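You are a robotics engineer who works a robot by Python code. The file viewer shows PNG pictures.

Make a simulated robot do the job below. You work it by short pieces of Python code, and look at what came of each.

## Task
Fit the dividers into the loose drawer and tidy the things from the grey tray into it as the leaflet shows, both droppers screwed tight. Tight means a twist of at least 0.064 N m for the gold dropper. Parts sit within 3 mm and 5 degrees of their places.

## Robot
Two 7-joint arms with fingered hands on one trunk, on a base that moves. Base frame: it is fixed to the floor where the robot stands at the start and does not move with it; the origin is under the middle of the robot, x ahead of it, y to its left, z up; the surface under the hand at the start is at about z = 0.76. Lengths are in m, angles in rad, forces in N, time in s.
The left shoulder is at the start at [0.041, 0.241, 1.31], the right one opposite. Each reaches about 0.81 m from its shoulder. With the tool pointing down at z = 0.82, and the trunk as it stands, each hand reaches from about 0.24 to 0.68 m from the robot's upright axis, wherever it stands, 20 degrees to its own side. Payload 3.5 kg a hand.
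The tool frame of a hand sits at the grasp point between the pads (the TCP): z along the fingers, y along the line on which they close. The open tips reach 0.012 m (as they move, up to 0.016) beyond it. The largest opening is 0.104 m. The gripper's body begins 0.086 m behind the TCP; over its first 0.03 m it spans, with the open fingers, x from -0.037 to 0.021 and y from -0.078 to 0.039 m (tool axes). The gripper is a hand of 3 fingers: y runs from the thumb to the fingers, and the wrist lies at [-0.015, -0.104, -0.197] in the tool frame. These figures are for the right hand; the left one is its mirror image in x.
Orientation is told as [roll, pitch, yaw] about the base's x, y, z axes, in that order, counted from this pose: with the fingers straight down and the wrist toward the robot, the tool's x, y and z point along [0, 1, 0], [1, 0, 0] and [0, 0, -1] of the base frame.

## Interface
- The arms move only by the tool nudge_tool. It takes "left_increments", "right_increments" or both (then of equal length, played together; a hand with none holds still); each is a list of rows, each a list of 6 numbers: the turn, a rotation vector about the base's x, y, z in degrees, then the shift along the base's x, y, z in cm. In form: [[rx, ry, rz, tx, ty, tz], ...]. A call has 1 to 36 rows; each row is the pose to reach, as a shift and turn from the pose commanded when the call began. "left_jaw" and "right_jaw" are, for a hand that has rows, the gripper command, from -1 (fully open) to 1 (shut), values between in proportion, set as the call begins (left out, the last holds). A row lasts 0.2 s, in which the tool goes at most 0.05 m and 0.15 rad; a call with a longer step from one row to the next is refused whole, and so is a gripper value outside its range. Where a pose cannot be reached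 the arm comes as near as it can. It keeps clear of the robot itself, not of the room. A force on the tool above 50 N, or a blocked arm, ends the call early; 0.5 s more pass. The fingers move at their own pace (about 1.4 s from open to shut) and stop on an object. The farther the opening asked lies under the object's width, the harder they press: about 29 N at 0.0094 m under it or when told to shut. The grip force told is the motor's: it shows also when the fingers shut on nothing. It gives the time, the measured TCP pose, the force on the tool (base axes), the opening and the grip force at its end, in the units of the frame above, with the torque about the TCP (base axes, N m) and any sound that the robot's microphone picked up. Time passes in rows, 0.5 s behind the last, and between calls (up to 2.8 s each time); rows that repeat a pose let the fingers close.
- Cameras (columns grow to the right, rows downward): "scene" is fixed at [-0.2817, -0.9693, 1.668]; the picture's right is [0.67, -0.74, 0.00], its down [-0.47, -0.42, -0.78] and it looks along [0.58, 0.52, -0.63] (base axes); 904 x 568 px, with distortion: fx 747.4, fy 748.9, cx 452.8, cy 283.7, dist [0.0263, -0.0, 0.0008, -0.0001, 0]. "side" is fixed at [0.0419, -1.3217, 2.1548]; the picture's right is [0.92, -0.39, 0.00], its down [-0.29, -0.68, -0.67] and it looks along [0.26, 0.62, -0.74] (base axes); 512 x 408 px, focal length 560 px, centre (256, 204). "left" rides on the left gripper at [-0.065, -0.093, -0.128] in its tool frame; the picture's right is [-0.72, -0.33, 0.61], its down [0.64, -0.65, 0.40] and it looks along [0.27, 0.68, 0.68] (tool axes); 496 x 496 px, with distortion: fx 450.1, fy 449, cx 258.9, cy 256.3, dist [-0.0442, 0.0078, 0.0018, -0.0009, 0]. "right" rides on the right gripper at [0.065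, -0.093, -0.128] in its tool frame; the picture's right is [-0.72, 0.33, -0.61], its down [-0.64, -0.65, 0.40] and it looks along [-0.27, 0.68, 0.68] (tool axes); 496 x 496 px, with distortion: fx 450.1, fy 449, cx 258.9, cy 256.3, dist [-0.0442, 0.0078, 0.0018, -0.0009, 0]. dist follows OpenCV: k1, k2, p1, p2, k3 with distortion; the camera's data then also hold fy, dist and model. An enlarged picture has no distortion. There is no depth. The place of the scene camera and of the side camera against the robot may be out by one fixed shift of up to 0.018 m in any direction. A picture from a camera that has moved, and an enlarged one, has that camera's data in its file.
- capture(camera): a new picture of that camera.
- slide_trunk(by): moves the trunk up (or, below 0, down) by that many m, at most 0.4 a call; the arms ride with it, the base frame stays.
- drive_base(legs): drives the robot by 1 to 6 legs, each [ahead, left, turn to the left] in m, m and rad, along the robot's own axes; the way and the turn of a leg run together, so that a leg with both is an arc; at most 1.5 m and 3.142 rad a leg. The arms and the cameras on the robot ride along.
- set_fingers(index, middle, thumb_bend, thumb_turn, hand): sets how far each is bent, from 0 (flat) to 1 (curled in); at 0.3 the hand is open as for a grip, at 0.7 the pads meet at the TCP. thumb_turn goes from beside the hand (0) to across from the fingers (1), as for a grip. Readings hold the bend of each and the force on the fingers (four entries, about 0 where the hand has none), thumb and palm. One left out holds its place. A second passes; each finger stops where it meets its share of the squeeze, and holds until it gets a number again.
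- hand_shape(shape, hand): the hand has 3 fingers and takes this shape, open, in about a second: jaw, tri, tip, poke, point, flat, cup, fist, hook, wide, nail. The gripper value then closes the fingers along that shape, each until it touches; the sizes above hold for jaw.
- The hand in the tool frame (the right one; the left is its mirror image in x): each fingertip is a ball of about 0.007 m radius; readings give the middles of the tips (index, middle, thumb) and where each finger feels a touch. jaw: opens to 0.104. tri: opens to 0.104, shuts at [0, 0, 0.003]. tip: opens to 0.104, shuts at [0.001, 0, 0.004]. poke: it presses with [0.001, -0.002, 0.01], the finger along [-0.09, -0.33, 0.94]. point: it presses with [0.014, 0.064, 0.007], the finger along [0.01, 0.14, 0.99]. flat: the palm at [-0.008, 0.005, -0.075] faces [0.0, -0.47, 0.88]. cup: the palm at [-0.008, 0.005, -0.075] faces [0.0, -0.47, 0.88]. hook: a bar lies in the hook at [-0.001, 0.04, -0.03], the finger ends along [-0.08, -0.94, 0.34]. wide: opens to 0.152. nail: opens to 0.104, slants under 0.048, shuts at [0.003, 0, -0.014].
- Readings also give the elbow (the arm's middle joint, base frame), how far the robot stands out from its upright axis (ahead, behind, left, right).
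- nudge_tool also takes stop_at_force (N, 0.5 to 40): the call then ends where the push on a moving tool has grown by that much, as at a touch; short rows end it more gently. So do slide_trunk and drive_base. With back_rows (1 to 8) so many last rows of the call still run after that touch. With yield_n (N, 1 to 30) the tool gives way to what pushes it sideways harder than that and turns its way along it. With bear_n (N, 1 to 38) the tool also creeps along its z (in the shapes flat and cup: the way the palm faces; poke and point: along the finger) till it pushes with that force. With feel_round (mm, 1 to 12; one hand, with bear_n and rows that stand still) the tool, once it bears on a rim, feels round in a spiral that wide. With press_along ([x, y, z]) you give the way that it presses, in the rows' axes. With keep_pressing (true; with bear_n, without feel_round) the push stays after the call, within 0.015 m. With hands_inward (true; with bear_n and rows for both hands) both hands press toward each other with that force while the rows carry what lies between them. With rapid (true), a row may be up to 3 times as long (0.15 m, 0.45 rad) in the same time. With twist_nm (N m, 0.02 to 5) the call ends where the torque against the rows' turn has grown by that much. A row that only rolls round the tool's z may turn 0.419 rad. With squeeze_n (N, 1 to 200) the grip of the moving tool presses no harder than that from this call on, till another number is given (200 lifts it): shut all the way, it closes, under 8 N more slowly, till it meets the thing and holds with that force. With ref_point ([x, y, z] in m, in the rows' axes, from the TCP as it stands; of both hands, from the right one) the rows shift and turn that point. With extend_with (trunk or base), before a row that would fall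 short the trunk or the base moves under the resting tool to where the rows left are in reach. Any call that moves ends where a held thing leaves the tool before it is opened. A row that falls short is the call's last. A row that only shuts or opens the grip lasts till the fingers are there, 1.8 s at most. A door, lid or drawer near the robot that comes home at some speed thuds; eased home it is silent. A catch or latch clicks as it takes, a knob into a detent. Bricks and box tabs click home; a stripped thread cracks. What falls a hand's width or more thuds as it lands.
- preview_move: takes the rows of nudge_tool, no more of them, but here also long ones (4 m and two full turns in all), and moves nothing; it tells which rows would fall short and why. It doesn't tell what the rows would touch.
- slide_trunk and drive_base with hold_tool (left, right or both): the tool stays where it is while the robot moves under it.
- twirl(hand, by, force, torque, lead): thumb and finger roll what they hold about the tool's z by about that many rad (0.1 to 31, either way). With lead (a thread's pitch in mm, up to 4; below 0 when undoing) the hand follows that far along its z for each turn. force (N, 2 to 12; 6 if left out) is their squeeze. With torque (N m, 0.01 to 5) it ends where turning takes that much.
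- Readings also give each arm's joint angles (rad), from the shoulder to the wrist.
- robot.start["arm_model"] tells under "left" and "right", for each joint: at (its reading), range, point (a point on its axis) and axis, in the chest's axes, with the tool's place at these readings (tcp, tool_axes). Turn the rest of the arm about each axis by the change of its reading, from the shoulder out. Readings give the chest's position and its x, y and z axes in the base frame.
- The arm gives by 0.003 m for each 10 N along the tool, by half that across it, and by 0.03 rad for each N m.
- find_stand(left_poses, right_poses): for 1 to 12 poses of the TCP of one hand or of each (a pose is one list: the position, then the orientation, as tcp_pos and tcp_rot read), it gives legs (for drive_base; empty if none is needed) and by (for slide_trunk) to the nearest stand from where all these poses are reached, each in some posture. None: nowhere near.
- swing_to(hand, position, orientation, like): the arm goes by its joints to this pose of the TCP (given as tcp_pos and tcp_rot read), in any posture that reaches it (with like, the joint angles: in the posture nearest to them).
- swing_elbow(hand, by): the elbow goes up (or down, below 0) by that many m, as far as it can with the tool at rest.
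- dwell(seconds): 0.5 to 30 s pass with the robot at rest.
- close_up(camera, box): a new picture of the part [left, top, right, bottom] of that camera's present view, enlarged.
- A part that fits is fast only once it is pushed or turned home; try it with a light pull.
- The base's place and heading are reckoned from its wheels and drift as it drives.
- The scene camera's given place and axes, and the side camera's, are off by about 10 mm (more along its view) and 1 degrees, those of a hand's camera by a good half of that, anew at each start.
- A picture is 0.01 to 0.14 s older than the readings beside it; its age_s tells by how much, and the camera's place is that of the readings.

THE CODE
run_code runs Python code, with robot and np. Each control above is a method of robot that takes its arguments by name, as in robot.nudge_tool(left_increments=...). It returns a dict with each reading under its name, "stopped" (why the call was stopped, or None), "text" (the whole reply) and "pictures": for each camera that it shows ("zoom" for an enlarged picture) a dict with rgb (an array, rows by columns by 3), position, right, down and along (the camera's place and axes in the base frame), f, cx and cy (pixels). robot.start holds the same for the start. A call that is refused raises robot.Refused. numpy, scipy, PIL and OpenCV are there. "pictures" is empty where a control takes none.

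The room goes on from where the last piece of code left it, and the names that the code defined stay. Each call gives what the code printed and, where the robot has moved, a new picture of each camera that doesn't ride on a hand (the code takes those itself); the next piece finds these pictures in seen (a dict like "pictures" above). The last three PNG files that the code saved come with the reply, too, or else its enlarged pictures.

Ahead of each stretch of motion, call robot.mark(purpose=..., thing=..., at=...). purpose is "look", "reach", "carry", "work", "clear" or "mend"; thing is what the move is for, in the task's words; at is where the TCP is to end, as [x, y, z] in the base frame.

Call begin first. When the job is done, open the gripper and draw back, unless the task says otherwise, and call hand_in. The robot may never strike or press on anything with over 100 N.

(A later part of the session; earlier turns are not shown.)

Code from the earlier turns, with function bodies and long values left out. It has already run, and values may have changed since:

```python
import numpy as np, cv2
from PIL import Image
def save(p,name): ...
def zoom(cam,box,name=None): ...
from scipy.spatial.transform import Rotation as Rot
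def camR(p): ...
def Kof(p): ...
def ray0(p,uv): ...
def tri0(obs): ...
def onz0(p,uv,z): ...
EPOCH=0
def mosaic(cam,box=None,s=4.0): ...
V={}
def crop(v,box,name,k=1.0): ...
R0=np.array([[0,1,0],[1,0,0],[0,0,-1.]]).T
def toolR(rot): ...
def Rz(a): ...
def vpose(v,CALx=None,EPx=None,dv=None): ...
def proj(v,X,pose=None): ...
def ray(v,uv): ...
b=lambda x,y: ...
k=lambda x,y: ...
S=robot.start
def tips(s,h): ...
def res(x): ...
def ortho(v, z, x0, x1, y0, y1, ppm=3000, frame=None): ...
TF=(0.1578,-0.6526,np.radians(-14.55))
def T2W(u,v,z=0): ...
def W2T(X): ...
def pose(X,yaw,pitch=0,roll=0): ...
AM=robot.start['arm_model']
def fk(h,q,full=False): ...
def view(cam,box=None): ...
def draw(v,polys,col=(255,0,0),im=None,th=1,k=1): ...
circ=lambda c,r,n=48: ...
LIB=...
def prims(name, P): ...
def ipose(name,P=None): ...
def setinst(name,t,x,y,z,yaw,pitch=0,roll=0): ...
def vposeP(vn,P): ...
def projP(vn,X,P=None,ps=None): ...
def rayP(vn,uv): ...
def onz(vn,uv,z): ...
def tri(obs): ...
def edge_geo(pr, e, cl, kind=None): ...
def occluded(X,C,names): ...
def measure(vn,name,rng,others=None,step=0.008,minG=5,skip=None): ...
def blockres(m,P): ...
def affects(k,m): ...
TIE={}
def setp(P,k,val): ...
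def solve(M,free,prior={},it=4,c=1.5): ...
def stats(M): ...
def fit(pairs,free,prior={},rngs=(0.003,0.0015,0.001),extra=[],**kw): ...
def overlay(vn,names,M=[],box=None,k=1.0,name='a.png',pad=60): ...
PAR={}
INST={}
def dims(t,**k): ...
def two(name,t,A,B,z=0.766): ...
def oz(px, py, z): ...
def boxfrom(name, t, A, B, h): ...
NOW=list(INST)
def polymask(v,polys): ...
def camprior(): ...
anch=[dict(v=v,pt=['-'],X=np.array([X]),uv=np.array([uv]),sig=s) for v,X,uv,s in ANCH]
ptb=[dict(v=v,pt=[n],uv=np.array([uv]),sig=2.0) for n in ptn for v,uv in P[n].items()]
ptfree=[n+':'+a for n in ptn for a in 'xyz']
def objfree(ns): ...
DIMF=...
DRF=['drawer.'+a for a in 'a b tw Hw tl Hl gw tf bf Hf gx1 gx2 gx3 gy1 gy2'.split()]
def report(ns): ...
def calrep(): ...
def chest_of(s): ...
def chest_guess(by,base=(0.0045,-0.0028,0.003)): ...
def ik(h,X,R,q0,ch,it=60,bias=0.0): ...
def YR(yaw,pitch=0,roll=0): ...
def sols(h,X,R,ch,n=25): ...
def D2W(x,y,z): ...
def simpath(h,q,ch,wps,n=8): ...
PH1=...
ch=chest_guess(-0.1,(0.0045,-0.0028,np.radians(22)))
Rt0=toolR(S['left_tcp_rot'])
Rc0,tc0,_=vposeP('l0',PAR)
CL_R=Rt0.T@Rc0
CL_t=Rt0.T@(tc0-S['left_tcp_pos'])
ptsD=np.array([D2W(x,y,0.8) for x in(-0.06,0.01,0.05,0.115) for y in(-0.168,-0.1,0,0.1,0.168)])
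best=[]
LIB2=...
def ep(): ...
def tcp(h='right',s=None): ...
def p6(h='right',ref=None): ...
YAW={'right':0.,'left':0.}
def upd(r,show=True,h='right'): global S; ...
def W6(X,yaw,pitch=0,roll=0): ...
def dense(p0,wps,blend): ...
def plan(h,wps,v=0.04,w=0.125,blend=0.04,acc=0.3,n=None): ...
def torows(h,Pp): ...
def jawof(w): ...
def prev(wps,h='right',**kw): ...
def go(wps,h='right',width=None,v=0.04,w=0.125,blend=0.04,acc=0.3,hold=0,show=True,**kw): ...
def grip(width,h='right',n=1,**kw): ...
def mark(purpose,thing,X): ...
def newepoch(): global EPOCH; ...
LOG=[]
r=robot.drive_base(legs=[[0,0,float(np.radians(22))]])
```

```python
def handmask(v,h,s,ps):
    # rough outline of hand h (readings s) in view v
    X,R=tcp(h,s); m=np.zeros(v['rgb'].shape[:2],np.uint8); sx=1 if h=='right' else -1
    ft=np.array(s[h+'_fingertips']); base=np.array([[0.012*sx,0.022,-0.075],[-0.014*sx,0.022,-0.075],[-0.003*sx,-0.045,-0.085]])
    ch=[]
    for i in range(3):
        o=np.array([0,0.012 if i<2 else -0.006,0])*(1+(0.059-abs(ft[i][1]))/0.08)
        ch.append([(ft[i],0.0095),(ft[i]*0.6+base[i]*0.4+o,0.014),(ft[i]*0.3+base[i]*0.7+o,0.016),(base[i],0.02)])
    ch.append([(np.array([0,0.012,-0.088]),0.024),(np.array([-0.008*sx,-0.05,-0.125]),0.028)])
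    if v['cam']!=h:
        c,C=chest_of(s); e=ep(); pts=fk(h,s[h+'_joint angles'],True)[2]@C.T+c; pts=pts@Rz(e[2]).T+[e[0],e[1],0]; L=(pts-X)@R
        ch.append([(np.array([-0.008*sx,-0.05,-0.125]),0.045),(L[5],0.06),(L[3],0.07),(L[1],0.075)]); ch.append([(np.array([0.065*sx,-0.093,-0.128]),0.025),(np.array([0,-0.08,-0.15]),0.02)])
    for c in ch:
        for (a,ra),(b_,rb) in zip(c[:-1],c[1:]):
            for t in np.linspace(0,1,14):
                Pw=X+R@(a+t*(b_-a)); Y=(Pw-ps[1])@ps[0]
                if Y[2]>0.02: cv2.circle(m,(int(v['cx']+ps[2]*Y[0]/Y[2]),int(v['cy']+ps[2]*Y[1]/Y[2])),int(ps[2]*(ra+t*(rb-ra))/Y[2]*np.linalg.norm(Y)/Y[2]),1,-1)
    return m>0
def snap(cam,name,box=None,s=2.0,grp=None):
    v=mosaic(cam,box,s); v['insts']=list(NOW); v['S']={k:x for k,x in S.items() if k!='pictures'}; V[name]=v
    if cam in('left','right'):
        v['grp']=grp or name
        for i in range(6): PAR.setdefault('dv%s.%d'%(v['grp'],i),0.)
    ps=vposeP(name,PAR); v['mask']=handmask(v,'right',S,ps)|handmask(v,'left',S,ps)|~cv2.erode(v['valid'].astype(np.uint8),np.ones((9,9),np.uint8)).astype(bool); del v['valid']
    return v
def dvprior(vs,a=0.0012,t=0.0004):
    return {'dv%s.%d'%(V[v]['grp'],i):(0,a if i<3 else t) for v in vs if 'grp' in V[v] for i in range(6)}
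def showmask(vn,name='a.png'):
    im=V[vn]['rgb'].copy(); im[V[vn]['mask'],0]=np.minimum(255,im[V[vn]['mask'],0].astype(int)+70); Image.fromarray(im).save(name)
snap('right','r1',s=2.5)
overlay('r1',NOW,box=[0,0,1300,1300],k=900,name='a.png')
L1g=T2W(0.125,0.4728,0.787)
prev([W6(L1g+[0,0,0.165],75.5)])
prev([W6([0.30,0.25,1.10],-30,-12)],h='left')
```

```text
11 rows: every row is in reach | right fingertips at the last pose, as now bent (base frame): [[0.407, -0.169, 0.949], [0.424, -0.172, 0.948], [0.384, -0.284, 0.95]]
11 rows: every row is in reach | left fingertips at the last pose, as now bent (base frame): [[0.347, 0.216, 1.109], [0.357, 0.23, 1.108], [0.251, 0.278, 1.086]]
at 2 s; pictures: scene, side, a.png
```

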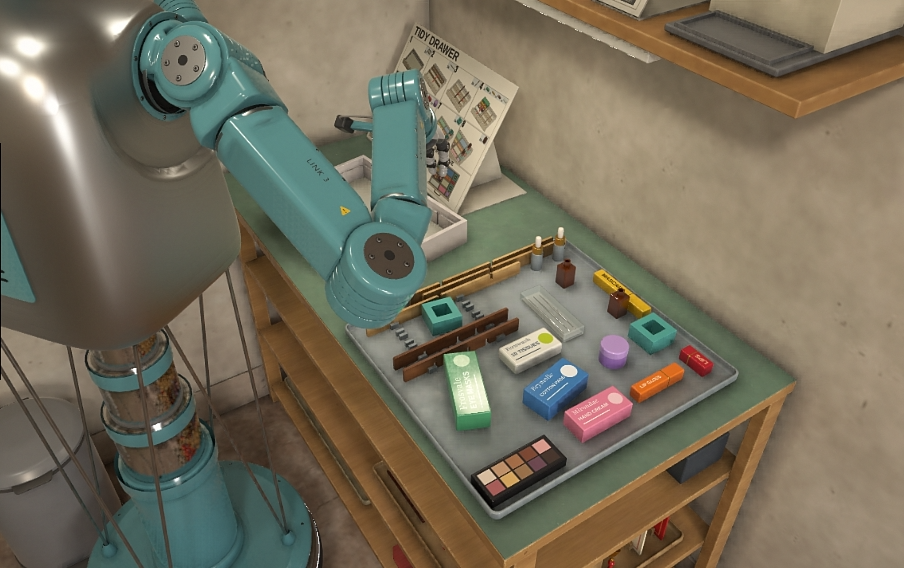

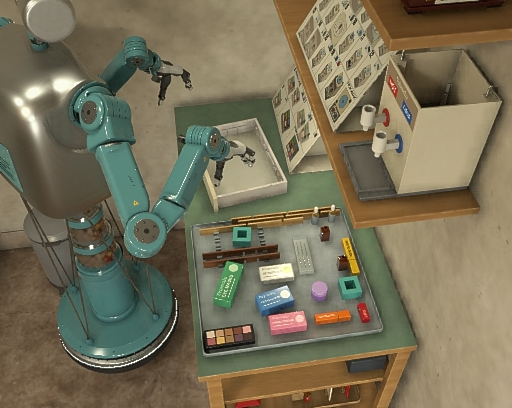

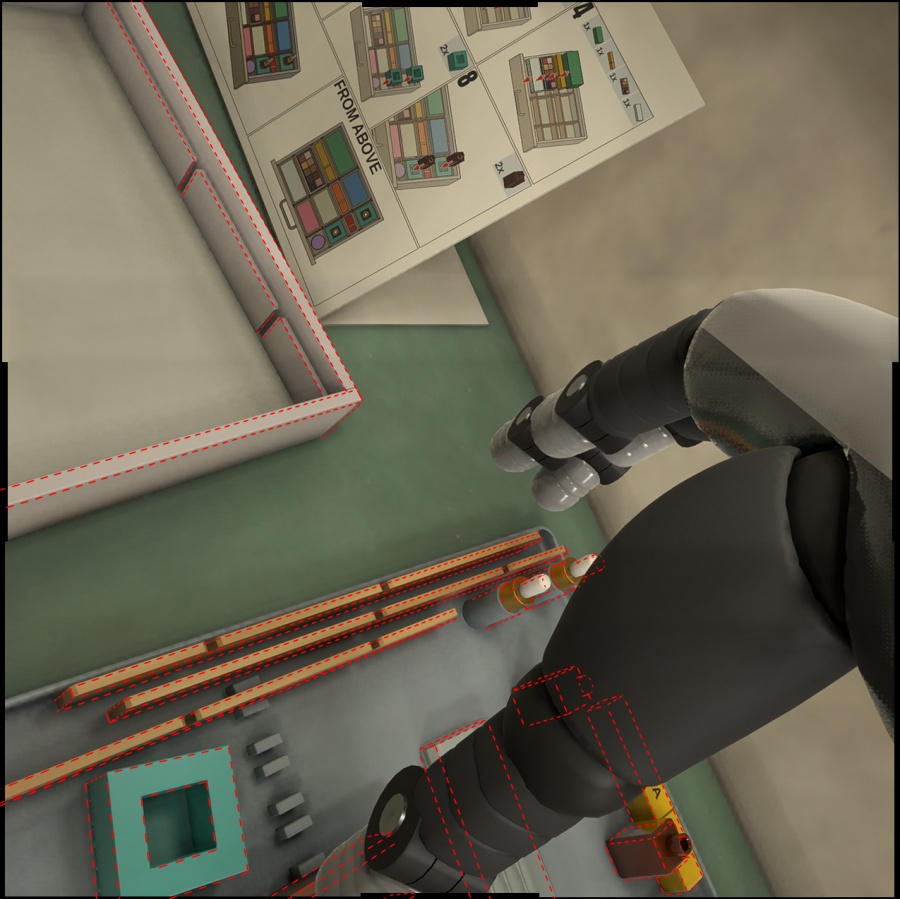

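```python
def reg(vn,names=None,rngs=(0.003,0.0015,0.001)):
    # register one hand view on the known parts through the base's drift and a small error of the reading
    e=V[vn]['epoch']; fr=['ep%d.%d'%(e,i) for i in range(3)] if e>0 else []
    pr=dvprior([vn]); M,sd=fit([(vn,n) for n in (names or V[vn]['insts'])],fr+list(pr),pr,rngs=rngs)
    print(vn,'ep',np.round(ep()*[1000,1000,57.3],2),'dv',np.round([PAR[k]*1000 for k in pr],2),stats(M)); return M
Mr1=reg('r1')
mark('reach','long divider',L1g)
pr_=plan('right',[W6(L1g+[0,0,0.16],75.5)]); pl_=plan('left',[W6([0.30,0.25,1.085],-30,-12)]); n=max(len(pr_),len(pl_))
r=upd(robot.nudge_tool(right_increments=torows('right',plan('right',[W6(L1g+[0,0,0.16],75.5)],n=n)),left_increments=torows('left',plan('left',[W6([0.30,0.25,1.085],-30,-12)],n=n)),right_jaw=jawof(0.016)))
print(S['left_elbow'],W2T(S['left_elbow']),S['right_fingertips'],S['right_joint angles'],S['chest position'])
snap('right','r2',s=2.5)
r=upd(robot.slide_trunk(by=-0.1)); print(S['left_elbow'],p6('left'),S['right_joint angles'],S['left_joint angles'],S['chest position'],S['chest axes'])
snap('right','r3',s=2.5); overlay('r3',NOW,box=[0,0,1300,1300],k=900,name='a.png')
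```

```text
r1 ep [0. 0. 0.] dv [0. 0. 0. 0. 0. 0.] 
t=4.3 right [ 0.3991 -0.2264  0.9465] [75.4   0.06 -0.23] w=15.1 gf 0.1 F [0.0, -0.2, -0.7] M [-0.04, 0.01, -0.01] elb [0.1575, -0.4829, 1.1838] stop: None
  | left joints allow a turn about the tool's z of: [3.665, -0.349] | right joints allow a turn about the tool's z of: [2.443, -3.142]
[-0.0152, 0.4412, 1.09] [-0.4422  1.0153  1.09  ] [[0.0059, 0.0152, 0.0042], [-0.0111, 0.0155, 0.0034], [0.0001, -0.0154, 0.0029]] [-0.677, 1.031, 0.421, 2.136, 1.477, -0.981, -0.803] [0.0193, 0.007, 1.3118]
t=6.0 right [ 0.3971 -0.2261  0.8483] [75.23 -0.17 -0.  ] w=14.5 gf 0.0 F [0.5, -0.6, -0.3] M [0.01, -0.02, -0.05] elb [0.1422, -0.4663, 1.0664] stop: None
[-0.0103, 0.4906, 1.0279] [  0.2994   0.2498   0.9858 -29.9657 -11.9175  -0.1146] [-0.653, 0.895, 0.511, 2.187, 1.45, -1.087, -0.853] [0.555, 0.857, -0.522, 2.501, 0.967, -1.253, 0.239] [0.0411, 0.0169, 1.213] [[0.9208, 0.3704, -0.1219], [-0.3732, 0.9278, 0.0], [0.1131, 0.0455, 0.9925]]
at 6 s; pictures: scene, side, a.png
```

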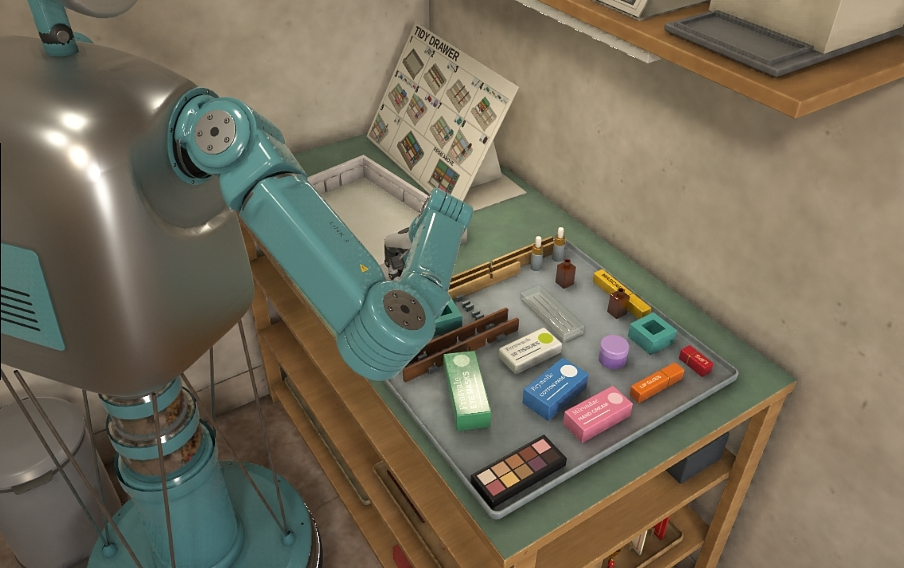

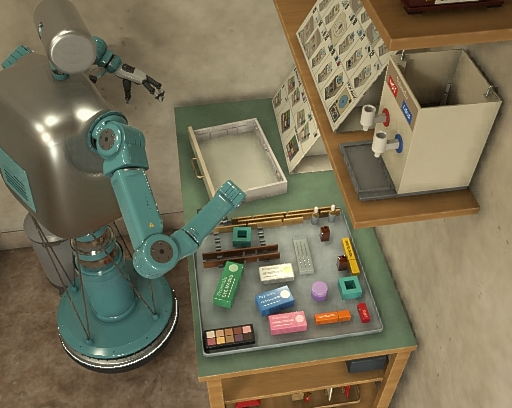

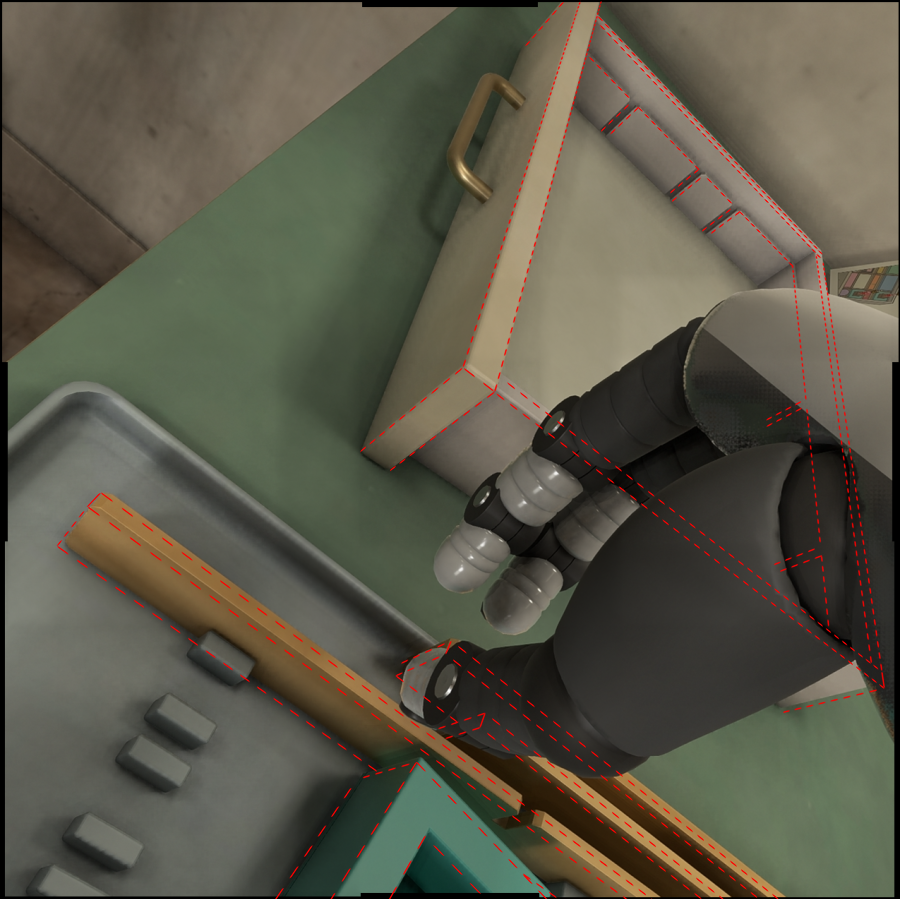

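```python
import inspect
def handmask(v,h,s,ps):
    e=np.array([PAR['ep%d.%d'%(v['epoch'],i)] for i in range(3)]); Q=Rz(e[2]); X=Q@np.array(s[h+'_tcp_pos'])+[e[0],e[1],0]; R=Q@toolR(s[h+'_tcp_rot'])
    m=np.zeros(v['rgb'].shape[:2],np.uint8); sx=1 if h=='right' else -1
    ft=np.array(s[h+'_fingertips']); base=np.array([[0.012*sx,0.018,-0.075],[-0.014*sx,0.018,-0.075],[-0.003*sx,-0.04,-0.085]])
    ch=[]
    for i in range(3):
        o=np.array([0,0.008 if i<2 else -0.003,0])*(1+(0.059-abs(ft[i][1]))/0.08)
        ch.append([(ft[i],0.0095),(ft[i]*0.6+base[i]*0.4+o,0.0125),(ft[i]*0.3+base[i]*0.7+o,0.014 if i<2 else 0.016),(base[i],0.017 if i<2 else 0.021)])
    ch.append([(np.array([0,0.008,-0.088]),0.022),(np.array([-0.008*sx,-0.05,-0.125]),0.028)])
    if v['cam']!=h:
        c,C=chest_of(s); pts=fk(h,s[h+'_joint angles'],True)[2]@C.T+c; pts=pts@Q.T+[e[0],e[1],0]; L=(pts-X)@R
        ch.append([(np.array([-0.008*sx,-0.05,-0.125]),0.045),(L[5],0.06),(L[3],0.07),(L[1],0.075)]); ch.append([(np.array([0.065*sx,-0.093,-0.128]),0.025),(np.array([0,-0.08,-0.15]),0.02)])
    for c in ch:
        for (a,ra),(b_,rb) in zip(c[:-1],c[1:]):
            for t in np.linspace(0,1,14):
                Y=(X+R@(a+t*(b_-a))-ps[1])@ps[0]
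                if Y[2]>0.6*np.linalg.norm(Y): cv2.circle(m,(int(v['cx']+ps[2]*Y[0]/Y[2]),int(v['cy']+ps[2]*Y[1]/Y[2])),int(ps[2]*(ra+t*(rb-ra))/Y[2]*np.sqrt(np.linalg.norm(Y)/Y[2])),1,-1)
    return m>0
def remask(vn):
    v=V[vn]; ps=vposeP(vn,PAR); v['mask']=handmask(v,'right',v['S'],ps)|handmask(v,'left',v['S'],ps)|cv2.dilate((v['rgb'].sum(-1)==0).astype(np.uint8),np.ones((9,9),np.uint8)).astype(bool)
for vn in('r1','r2','r3'): remask(vn)
PAR['drawer.gw']=0.0058
MM={}
for vn in('r1','r2','r3'):
    pr=dvprior([vn],0.01,0.004); Mv,sd=fit([(vn,n) for n in NOW],list(pr),pr,rngs=(0.003,0.002,0.001)); MM[vn]=Mv
    print(vn,np.round([PAR[k]*1000 for k in pr],2),stats(Mv))
im=overlay('r3',NOW,MM['r3'],box=[0,0,1300,1300],k=1,name=None); im[V['r3']['mask'][:1300,:1300],2]=120; Image.fromarray(cv2.resize(im,(900,900),interpolation=cv2.INTER_AREA)).save('a.png')
# joint calibration
M0=[measure(v,n,0.001) for v in('sc0','sd0','l0','r0') for n in NOW]
HV=['r1','r2','r3']; pr=camprior(); pr.update(dvprior(HV)); pr.update({'ep1.0':(0,0.003),'ep1.1':(0,0.003),'ep1.2':(0,0.01)})
GF=objfree(NOW)+DIMF+DRF+['trayz']+ptfree
sd=solve(M0+sum(MM.values(),[])+anch+ptb,GF+list(pr),pr,it=5); calrep(); print('ep',ep()*1000,'sd right',np.round([sd['right.%d'%i]*1000 for i in range(6)],2),PAR['trayz'])
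for vn in HV: print(vn,np.round([PAR['dv%s.%d'%(vn,i)]*1000 for i in range(6)],2))
report(['D','L1','L2','L3','tealA0']); print({k:round(float(PAR[k])*1000,1) for k in DRF+['long.L','long.W','long.H']})
```

```text
r1 [-1.07 -0.96 -3.71 -0.88 -0.24 -0.03] r1/D:126,0.12 r1/L1:41,0.24 r1/L2:69,0.11 r1/L3:64,0.16 r1/S1:1,0.03 r1/clear0:17,0.29 r1/tealA0:51,0.11 r1/botA0:5,0.32 r1/stA:16,0.17 r1/dropA0:25,0.21 r1/stB:14,0.18 r1/dropB0:22,0.28
r2 [ 0.84  1.85 -6.5  -0.28 -0.36 -1.4 ] r2/D:165,0.10 r2/L1:23,0.07 r2/L2:27,0.08 r2/L3:29,0.06 r2/tealA0:23,0.06
r3 [ 0.56  1.38 -3.5  -0.79 -1.58 -0.32] r3/D:164,0.08 r3/L1:30,0.03 r3/L2:3,0.07 r3/L3:2,0.05 r3/tealA0:28,0.14
scene [-0.2437  0.0018 -0.234 ] [-10.9459  -0.3066  -2.5583] 0.0012
side [-0.0134 -0.015   0.2886] [-3.8306 -2.8742 11.4822] -0.0008
left [-0.4013 -0.1012  0.0567] [ 6.2872 -2.1136  4.3493] -0.002
right [0.3142 0.3502 0.405 ] [ -2.1394  -1.527  -14.521 ] -0.0002
ep [ 0.2425  1.3413 -4.7656] sd right [1.38 0.98 1.46 0.78 0.58 0.89] 0.7670854862862886
r1 [-0.87 -0.45  1.05 -0.01  0.15  0.12]
r2 [-0.26  0.95 -2.23  0.15  0.56 -0.61]
r3 [ 0.42  0.72  0.98 -0.13 -0.68  0.22]
D [0.5481 0.0443 0.762 ] yaw -6.16 table [0.2027 0.7726]
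L1 [ 0.4811 -0.2482  0.7671] yaw -14.48 table [0.2113 0.4727]
L2 [ 0.606  -0.2647  0.7671] yaw -15.01 table [0.3364 0.4881]
L3 [ 0.5903 -0.2455  0.7671] yaw -14.49 table [0.3164 0.5027]
tealA0 [ 0.435  -0.2783  0.7671] yaw -25.34 table [0.1743 0.4319]
{'drawer.a': 117.4, 'drawer.b': 167.6, 'drawer.tw': 8.7, 'drawer.Hw': 54.4, 'drawer.tl': 4.3, 'drawer.Hl': 37.7, 'drawer.gw': 5.7, 'drawer.tf': 14.0, 'drawer.bf': 188.4, 'drawer.Hf': 64.8, 'drawer.gx1': -57.0, 'drawer.gx2': 9.8, 'drawer.gx3': 48.8, 'drawer.gy1': 15.6, 'drawer.gy2': -99.1, 'long.L': 333.1, 'long.W': 5.2, 'long.H': 27.5}
at 6 s; pictures: a.png
```

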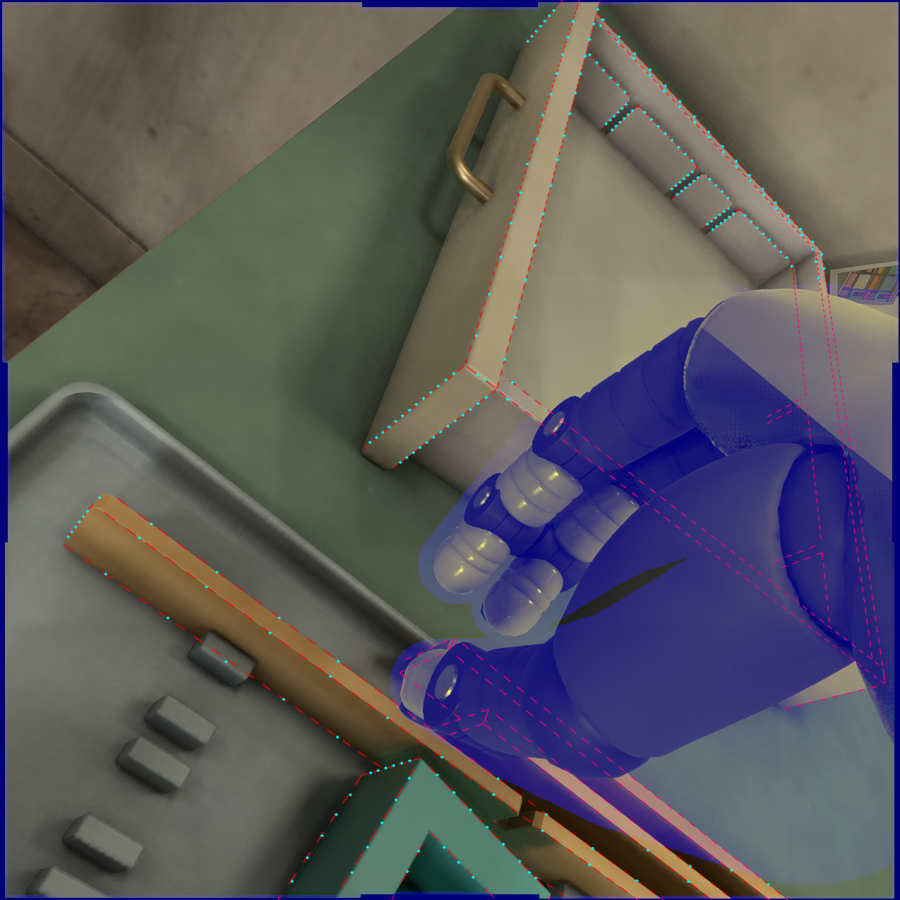

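```python
LIB=LIB.replace("n=min(n,16)","n=min(n,16 if v['cam'] in('scene','side') else 44)"); _tie=TIE; exec(LIB); TIE=_tie
CORR={'right':None,'left':None}
def tcp(h='right',s=None):
    cur=s is None; s=s or S; e=ep(); Q=Rz(e[2]); X,R=Q@np.array(s[h+'_tcp_pos'])+[e[0],e[1],0],Q@toolR(s[h+'_tcp_rot'])
    if cur and CORR[h] and V[CORR[h]]['S']['t']==S['t']:
        d=np.array([PAR['dv%s.%d'%(V[CORR[h]]['grp'],i)] for i in range(6)]); X=X+d[3:]; R=Rot.from_rotvec(d[:3]).as_matrix()@R
    return X,R
CORR['right']='r3'
def I2W(n,x,y,z): R,t=ipose(n); return R@np.array([x,y,z])+t
def iyaw(n): return float(np.degrees(PAR[n+':yaw']))
g=I2W('L1',-0.081,0,0.0275-0.0088+0.0035); print(g)
mark('reach','long divider',g)
go([W6(g+[0,0,0.03],iyaw('L1')+90),W6(g,iyaw('L1')+90)],v=[0.02,0.012],stop_at_force=6)
snap('right','r4',box=[0,220,330,496],s=3); overlay('r4',NOW,box=[0,0,1000,850],k=800,name='a.png')
```

```text
[ 0.4027 -0.2279  0.7893]
t=8.5 right [ 0.4044 -0.2271  0.8093] [75.64  0.29 -0.34] w=14.4 gf 0.0 F [0.9, 0.2, 1.0] M [-0.04, -0.01, 0.0] elb [0.1484, -0.4589, 1.0546] stop: stopped in row 5 (right hand): the force on the tool changed by as much as was asked; the commanded pose now lies on the row's line, as far along as the tool got
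  | right_touch: [-, -, [0.0032, -0.0188, 0.0117]] | right joints allow a turn about the tool's z of: [1.745, -3.142] | stopped in row 5 (right hand): the force on the tool changed by as much as was asked; the commanded pose now lies on the row's line, as far along as the tool got
at 9 s; pictures: scene, side, a.png
```

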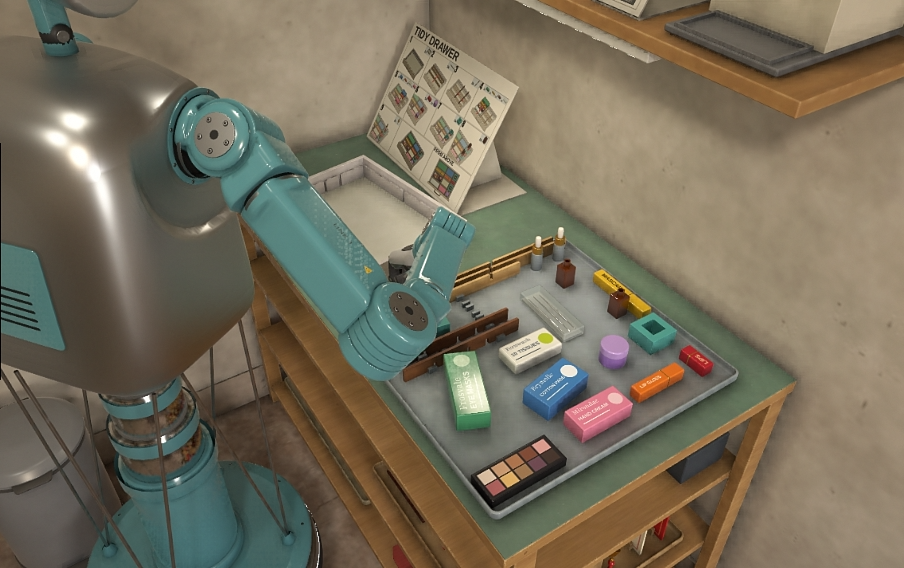

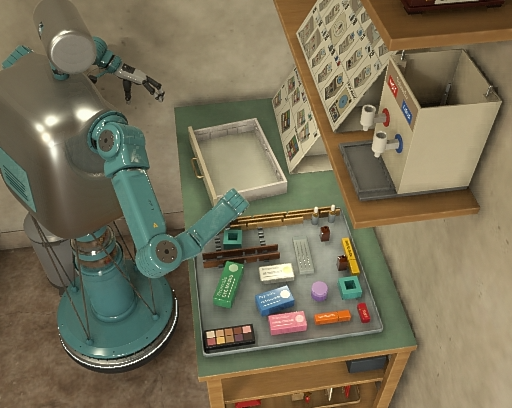

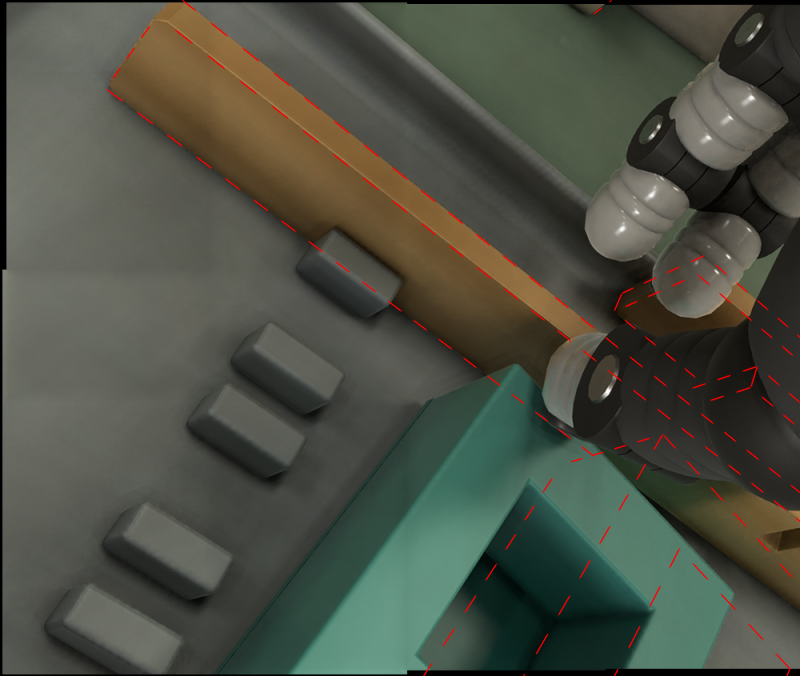

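```python
snap('side','sd1',box=[185,195,395,365],s=4)
snap('right','r4',s=2.5); remask('r4'); remask('sd1')
z=0.7671+0.0312
print(W2T(onz('r4',(0,0),z)))
overlay('sd1',NOW,box=[0,0,900,700],k=1.2,name='a.png'); overlay('r4',NOW,box=[0,500,1000,1280],k=1,name='b.png')
```

```text
[-0.0379  0.5348  0.7983]
at 9 s; pictures: a.png, b.png
```

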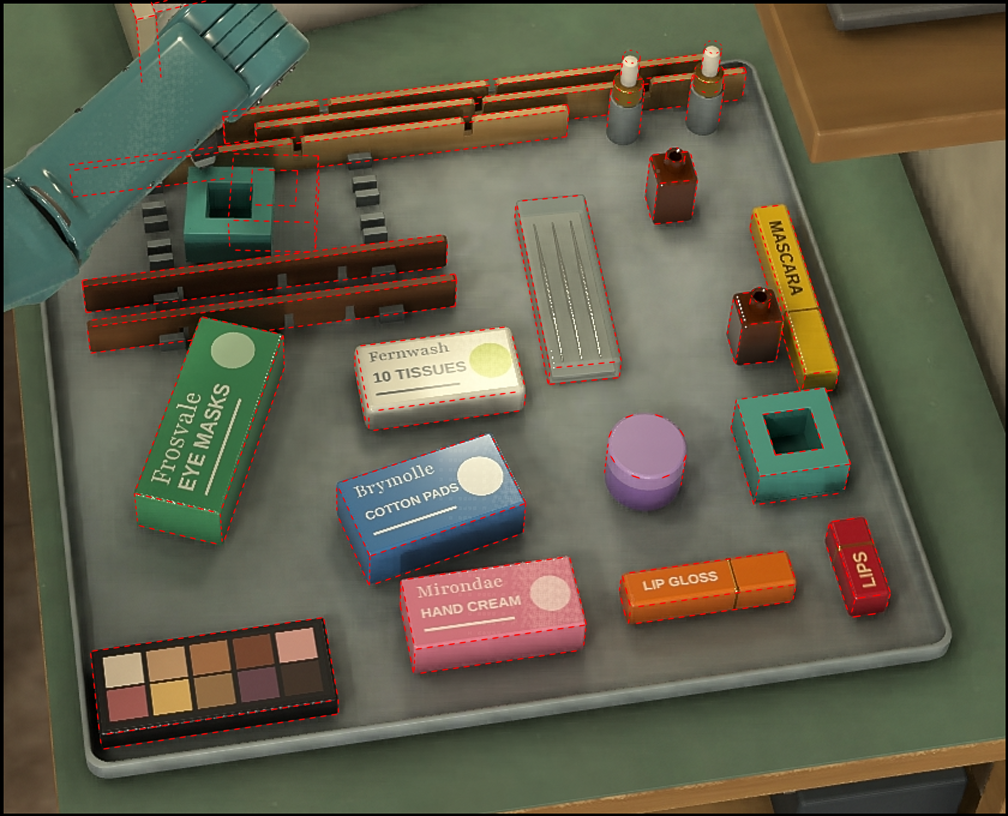

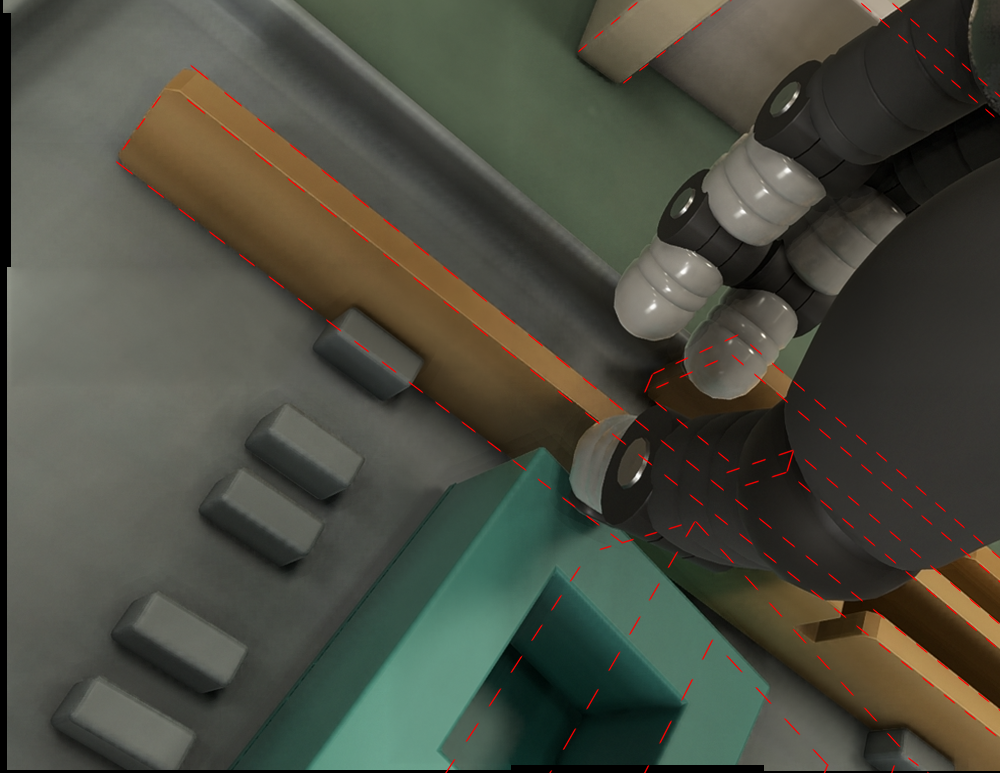

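```python
def replace(old,new,X,yaw,z=None):
    setinst(new,INST[old],X[0],X[1],PAR[old+':z'] if z is None else z,np.radians(yaw)); NOW[NOW.index(old)]=new
A=onz('r4',(543,947),0.7983); B=onz('r4',(768,1187),0.7983); d=B-A; ya=np.arctan2(d[1],d[0]); c=(A+B)/2+Rz(ya)@[0,-0.0279,0]
replace('tealA0','tealA1',c,np.degrees(ya)); V['r4']['insts']=list(NOW); V['sd1']['insts']=list(NOW)
pr=dvprior(['r4'])
M,sd=fit([('r4',n) for n in NOW]+[('sd1','tealA1')],list(pr)+objfree(['tealA1']),pr); print(stats(M),np.round([PAR[k]*1000 for k in pr],2)); report(['tealA1']); MM['r4']=M
print('teal corners',[W2T(I2W('tealA1',x,0.0279,0.031)) for x in(-0.0279,0.0279)])
k3=1300/900
X,e=tri([('r4',(352,807)),('r3',(211*k3,631*k3)),('sc0',(749,975))]); print('block',W2T(X),e)
X,e=tri([('r4',(286,904)),('r3',(169*k3,694*k3)),('sc0',(775,1006))]); print('block',W2T(X),e)
CORR['right']='r4'; print(W2T(p6()[:3]))
```

```text
r4/D:226,0.10 r4/L1:52,0.02 r4/L2:1,0.10 r4/L3:6,0.22 r4/tealA1:34,0.08 sd1/tealA1:51,0.23 [ 1.35 -0.45 -0.25  0.15 -0.45  0.29]
tealA1 [ 0.4047 -0.2767  0.7671] yaw -24.38 table [0.1445 0.4258]
teal corners [array([0.1218, 0.4581, 0.7981]), array([0.1768, 0.4486, 0.7981])]
block [0.0905 0.469  0.7751] [1.8, 2.2, 0.6]
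block [0.09   0.4482 0.7765] [1.3, 2.4, 1.2]
[0.132  0.4734 0.8096]
at 9 s; pictures: none, as the robot has not moved
```

```python
g=I2W('L1',-0.105,0,0.0275-0.0078+0.0035); y=iyaw('L1')+90
mark('mend','long divider',g)
p=p6()
go([W6(p[:3]+[0,0,0.006],y),W6([g[0],g[1],p[2]+0.006],y),W6(g,y)],v=0.012,blend=0.008,stop_at_force=4)
if not S['stopped']:
    mark('reach','long divider',g); grip(0.002); print(S['right_finger forces'],S['right_fingertips'],S.get('right_touch'))
```

```text
t=11.0 right [ 0.3782 -0.2223  0.7886] [75.64 -0.11  0.17] w=15.7 gf 0.0 F [0.2, -0.2, 0.5] M [0.0, 0.0, -0.04] elb [0.1261, -0.4527, 1.0484] stop: None
  | right joints allow a turn about the tool's z of: [1.396, -3.316]
t=12.1 right [ 0.3788 -0.2217  0.7897] [75.59 -0.11  0.06] w=1.9 gf 29.2 F [1.6, 1.7, 0.4] M [0.03, -0.06, -0.07] elb [0.1279, -0.4536, 1.0478] stop: None
  | left_mean force: [-0.28, 0.07, 0.21] | right_mean force: [0.12, 0.99, 0.2] | right_touch: [[0.0093, 0.002, 0.0045], [-0.0097, 0.0019, 0.0039], [0.0007, -0.0025, 0.0023]] | right joints allow a turn about the tool's z of: [1.396, -3.316]
[16.9, 8.3, 0.0, 0.0, 23.0, 0.1] [[0.009, 0.0055, 0.0036], [-0.0096, 0.0073, 0.0047], [0.0013, -0.0064, 0.0021]] [[0.0093, 0.002, 0.0045], [-0.0097, 0.0019, 0.0039], [0.0007, -0.0025, 0.0023]]
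at 12 s; pictures: scene, side
```

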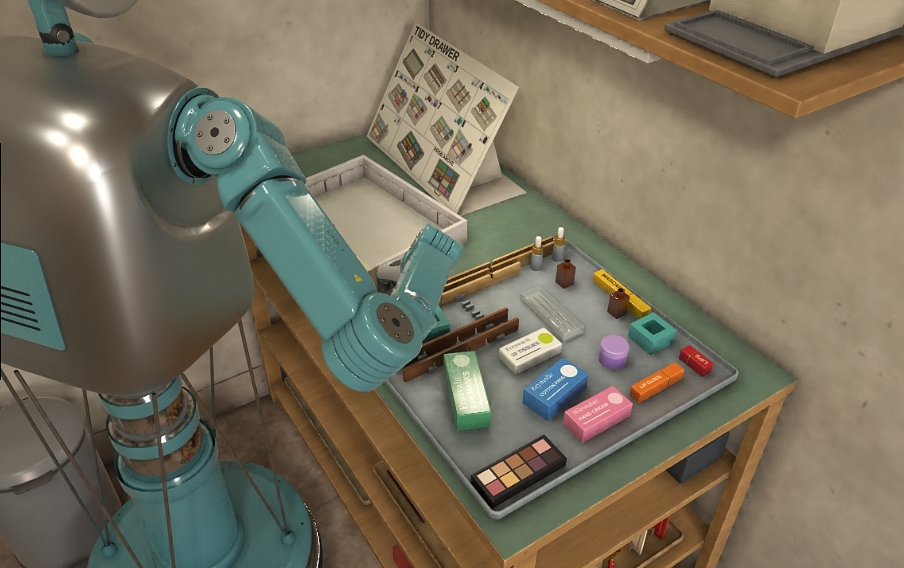

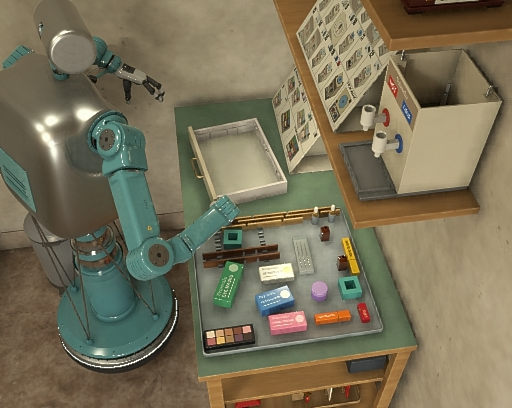

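```python
def fmom():
    f=S['right_finger forces']; t=S.get('right_touch'); 
    try: m=-f[0]*t[0][0]-f[1]*t[1][0]+f[4]*t[2][0]
    except Exception: m=None
    print('fingers',f,'touch',t,'tips',S['right_fingertips'],'moment',m); return m
mark('carry','long divider',D2W(0.049,0.105,0.795))
p=p6(); go([W6(p[:3]+[0,0,0.001],p[3]-2.5,p[4],p[5])]); fmom()
```

```text
t=13.0 right [ 0.3795 -0.221   0.7899] [73.12 -0.23  0.11] w=0.8 gf 28.9 F [0.3, 0.4, 0.3] M [-0.02, -0.02, 0.05] elb [0.1211, -0.4541, 1.0485] stop: None
  | right_touch: [[0.0055, 0.0019, 0.0031], [-0.0115, 0.0028, 0.0038], [0.0004, -0.0019, 0.0017]] | right joints allow a turn about the tool's z of: [1.396, -3.316]
fingers [16.6, 11.2, 0.0, 0.0, 27.2, 0.0] touch [[0.0055, 0.0019, 0.0031], [-0.0115, 0.0028, 0.0038], [0.0004, -0.0019, 0.0017]] tips [[0.007, 0.0052, 0.0038], [-0.0115, 0.0062, 0.0041], [-0.0002, -0.007, 0.0023]] moment 0.04837999999999999
at 13 s; pictures: scene, side
```

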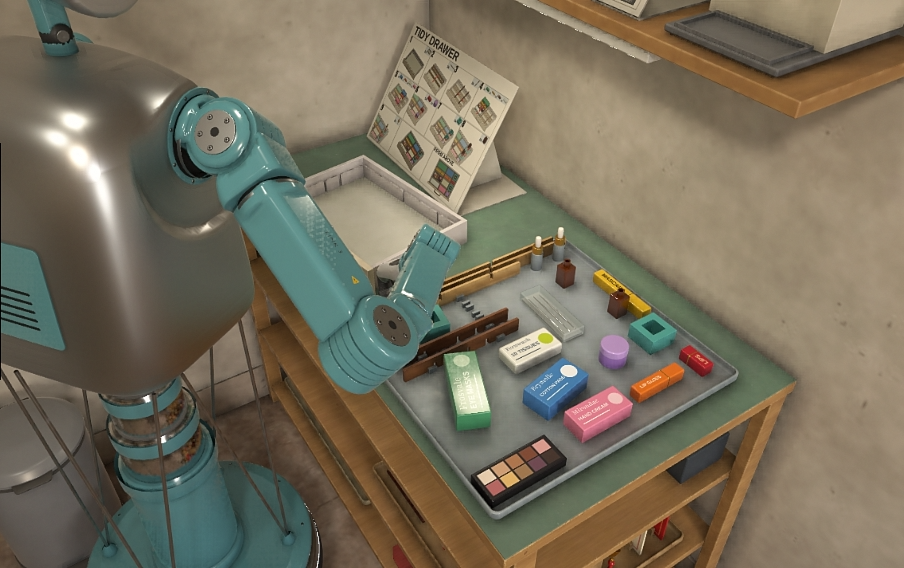

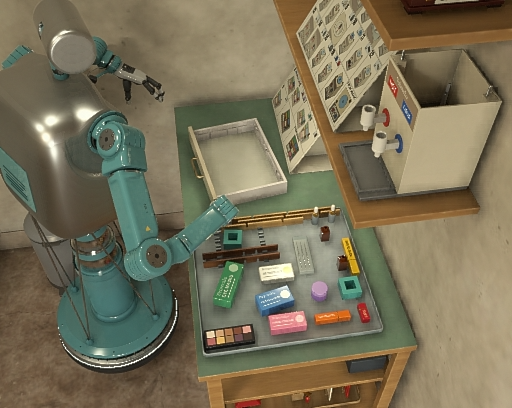

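```python
HELD=None; CNT={}
def hold(n):
    global HELD
    X,R=tcp(); Ro,to=ipose(n); HELD=dict(n=n,R=R.T@Ro,t=R.T@(to-X))
def heldinst():
    base=HELD['n'].split('_')[0]; CNT[base]=CNT.get(base,0)+1; new='%s_%d'%(base,CNT[base]); X,R=tcp()
    Ro=R@HELD['R']; to=X+R@HELD['t']; r,p,y=Rot.from_matrix(Ro).as_euler('xyz')
    setinst(new,INST[HELD['n']],*to,y,p,r); NOW[NOW.index(HELD['n'])]=new; HELD['n']=new; return new
def tcpfor(X,yaw,pitch=0,roll=0,level=True,ref=None):
    # hand pose that puts the held part at X with that yaw (level: undo its tilt in the grip too)
    Ro=Rot.from_euler('xyz',np.radians([roll,pitch,yaw])).as_matrix(); R=Ro@HELD['R'].T
    r,p,y=np.degrees(Rot.from_matrix(R@R0.T).as_euler('xyz')); ref=YAW['right'] if ref is None else ref; y=ref+(y-ref+180)%360-180
    if not level: p=r=0; R=YR(y)
    return W6(np.array(X)-R@HELD['t'],y,p,r)
hold('L1'); HELD['R']=Rz(np.radians(1.0))@HELD['R']; HELD['t']=Rz(np.radians(1.0))@HELD['t']
DY=lambda:iyaw('D')
tg=tcpfor(D2W(PAR['drawer.gx3'],0,0.829),DY()-90,level=False,ref=0); print(tg)
p=p6(); wps=[W6(p[:3]+[0,0,0.03],p[3]+0.7),W6([p[0],p[1],0.897],p[3]+0.7),W6([tg[0],tg[1],0.897],tg[3]),tg]
mark('carry','long divider',tg)
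go(wps,v=[0.012,0.03,0.04,0.02],blend=[0.01,0.035,0.035]); fmom()
n=heldinst()
snap('right','r5',s=2.5); snap('left','l5',s=3); snap('side','sd5',box=[185,110,305,215],s=6); snap('scene','sc5',box=[300,130,480,300],s=5)
for vn in('r5','l5','sd5','sc5'): remask(vn)
def panel(vs,names,M=[],k=700,name='a.png',full=False):
    ims=[overlay(v,names,M,k=k,name=None,box=[0,0,*V[v]['rgb'].shape[1::-1]] if full else None) for v in vs]; H=max(i.shape[0] for i in ims)
    Image.fromarray(np.concatenate([np.pad(i,((0,H-i.shape[0]),(0,4),(0,0))) for i in ims],1)).save(name)
panel(['r5','l5'],['D',n],full=True); panel(['sd5','sc5'],['D',n],name='b.png',full=True)
```

```text
[ 0.6089  0.1436  0.8516 -7.5504  0.      0.    ]
t=17.5 right [0.6094 0.1431 0.8534] [-7.49  0.46 -0.  ] w=0.6 gf 28.8 F [0.4, -0.4, 0.2] M [0.02, -0.04, 0.01] elb [0.3518, -0.092, 1.0156] stop: None
  | right_touch: [[0.0063, 0.0027, 0.0036], [-0.0079, 0.0009, 0.0028], [0.0027, -0.0025, 0.0029]] | right joints allow a turn about the tool's z of: [0.698, -1.92]
fingers [17.8, 10.1, 0.0, 0.0, 27.7, 0.1] touch [[0.0063, 0.0027, 0.0036], [-0.0079, 0.0009, 0.0028], [0.0027, -0.0025, 0.0029]] tips [[0.0066, 0.0072, 0.0046], [-0.0078, 0.0046, 0.0032], [0.0019, -0.0065, 0.0014]] moment 0.04243999999999999
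at 18 s; pictures: scene, side, a.png, b.png
```

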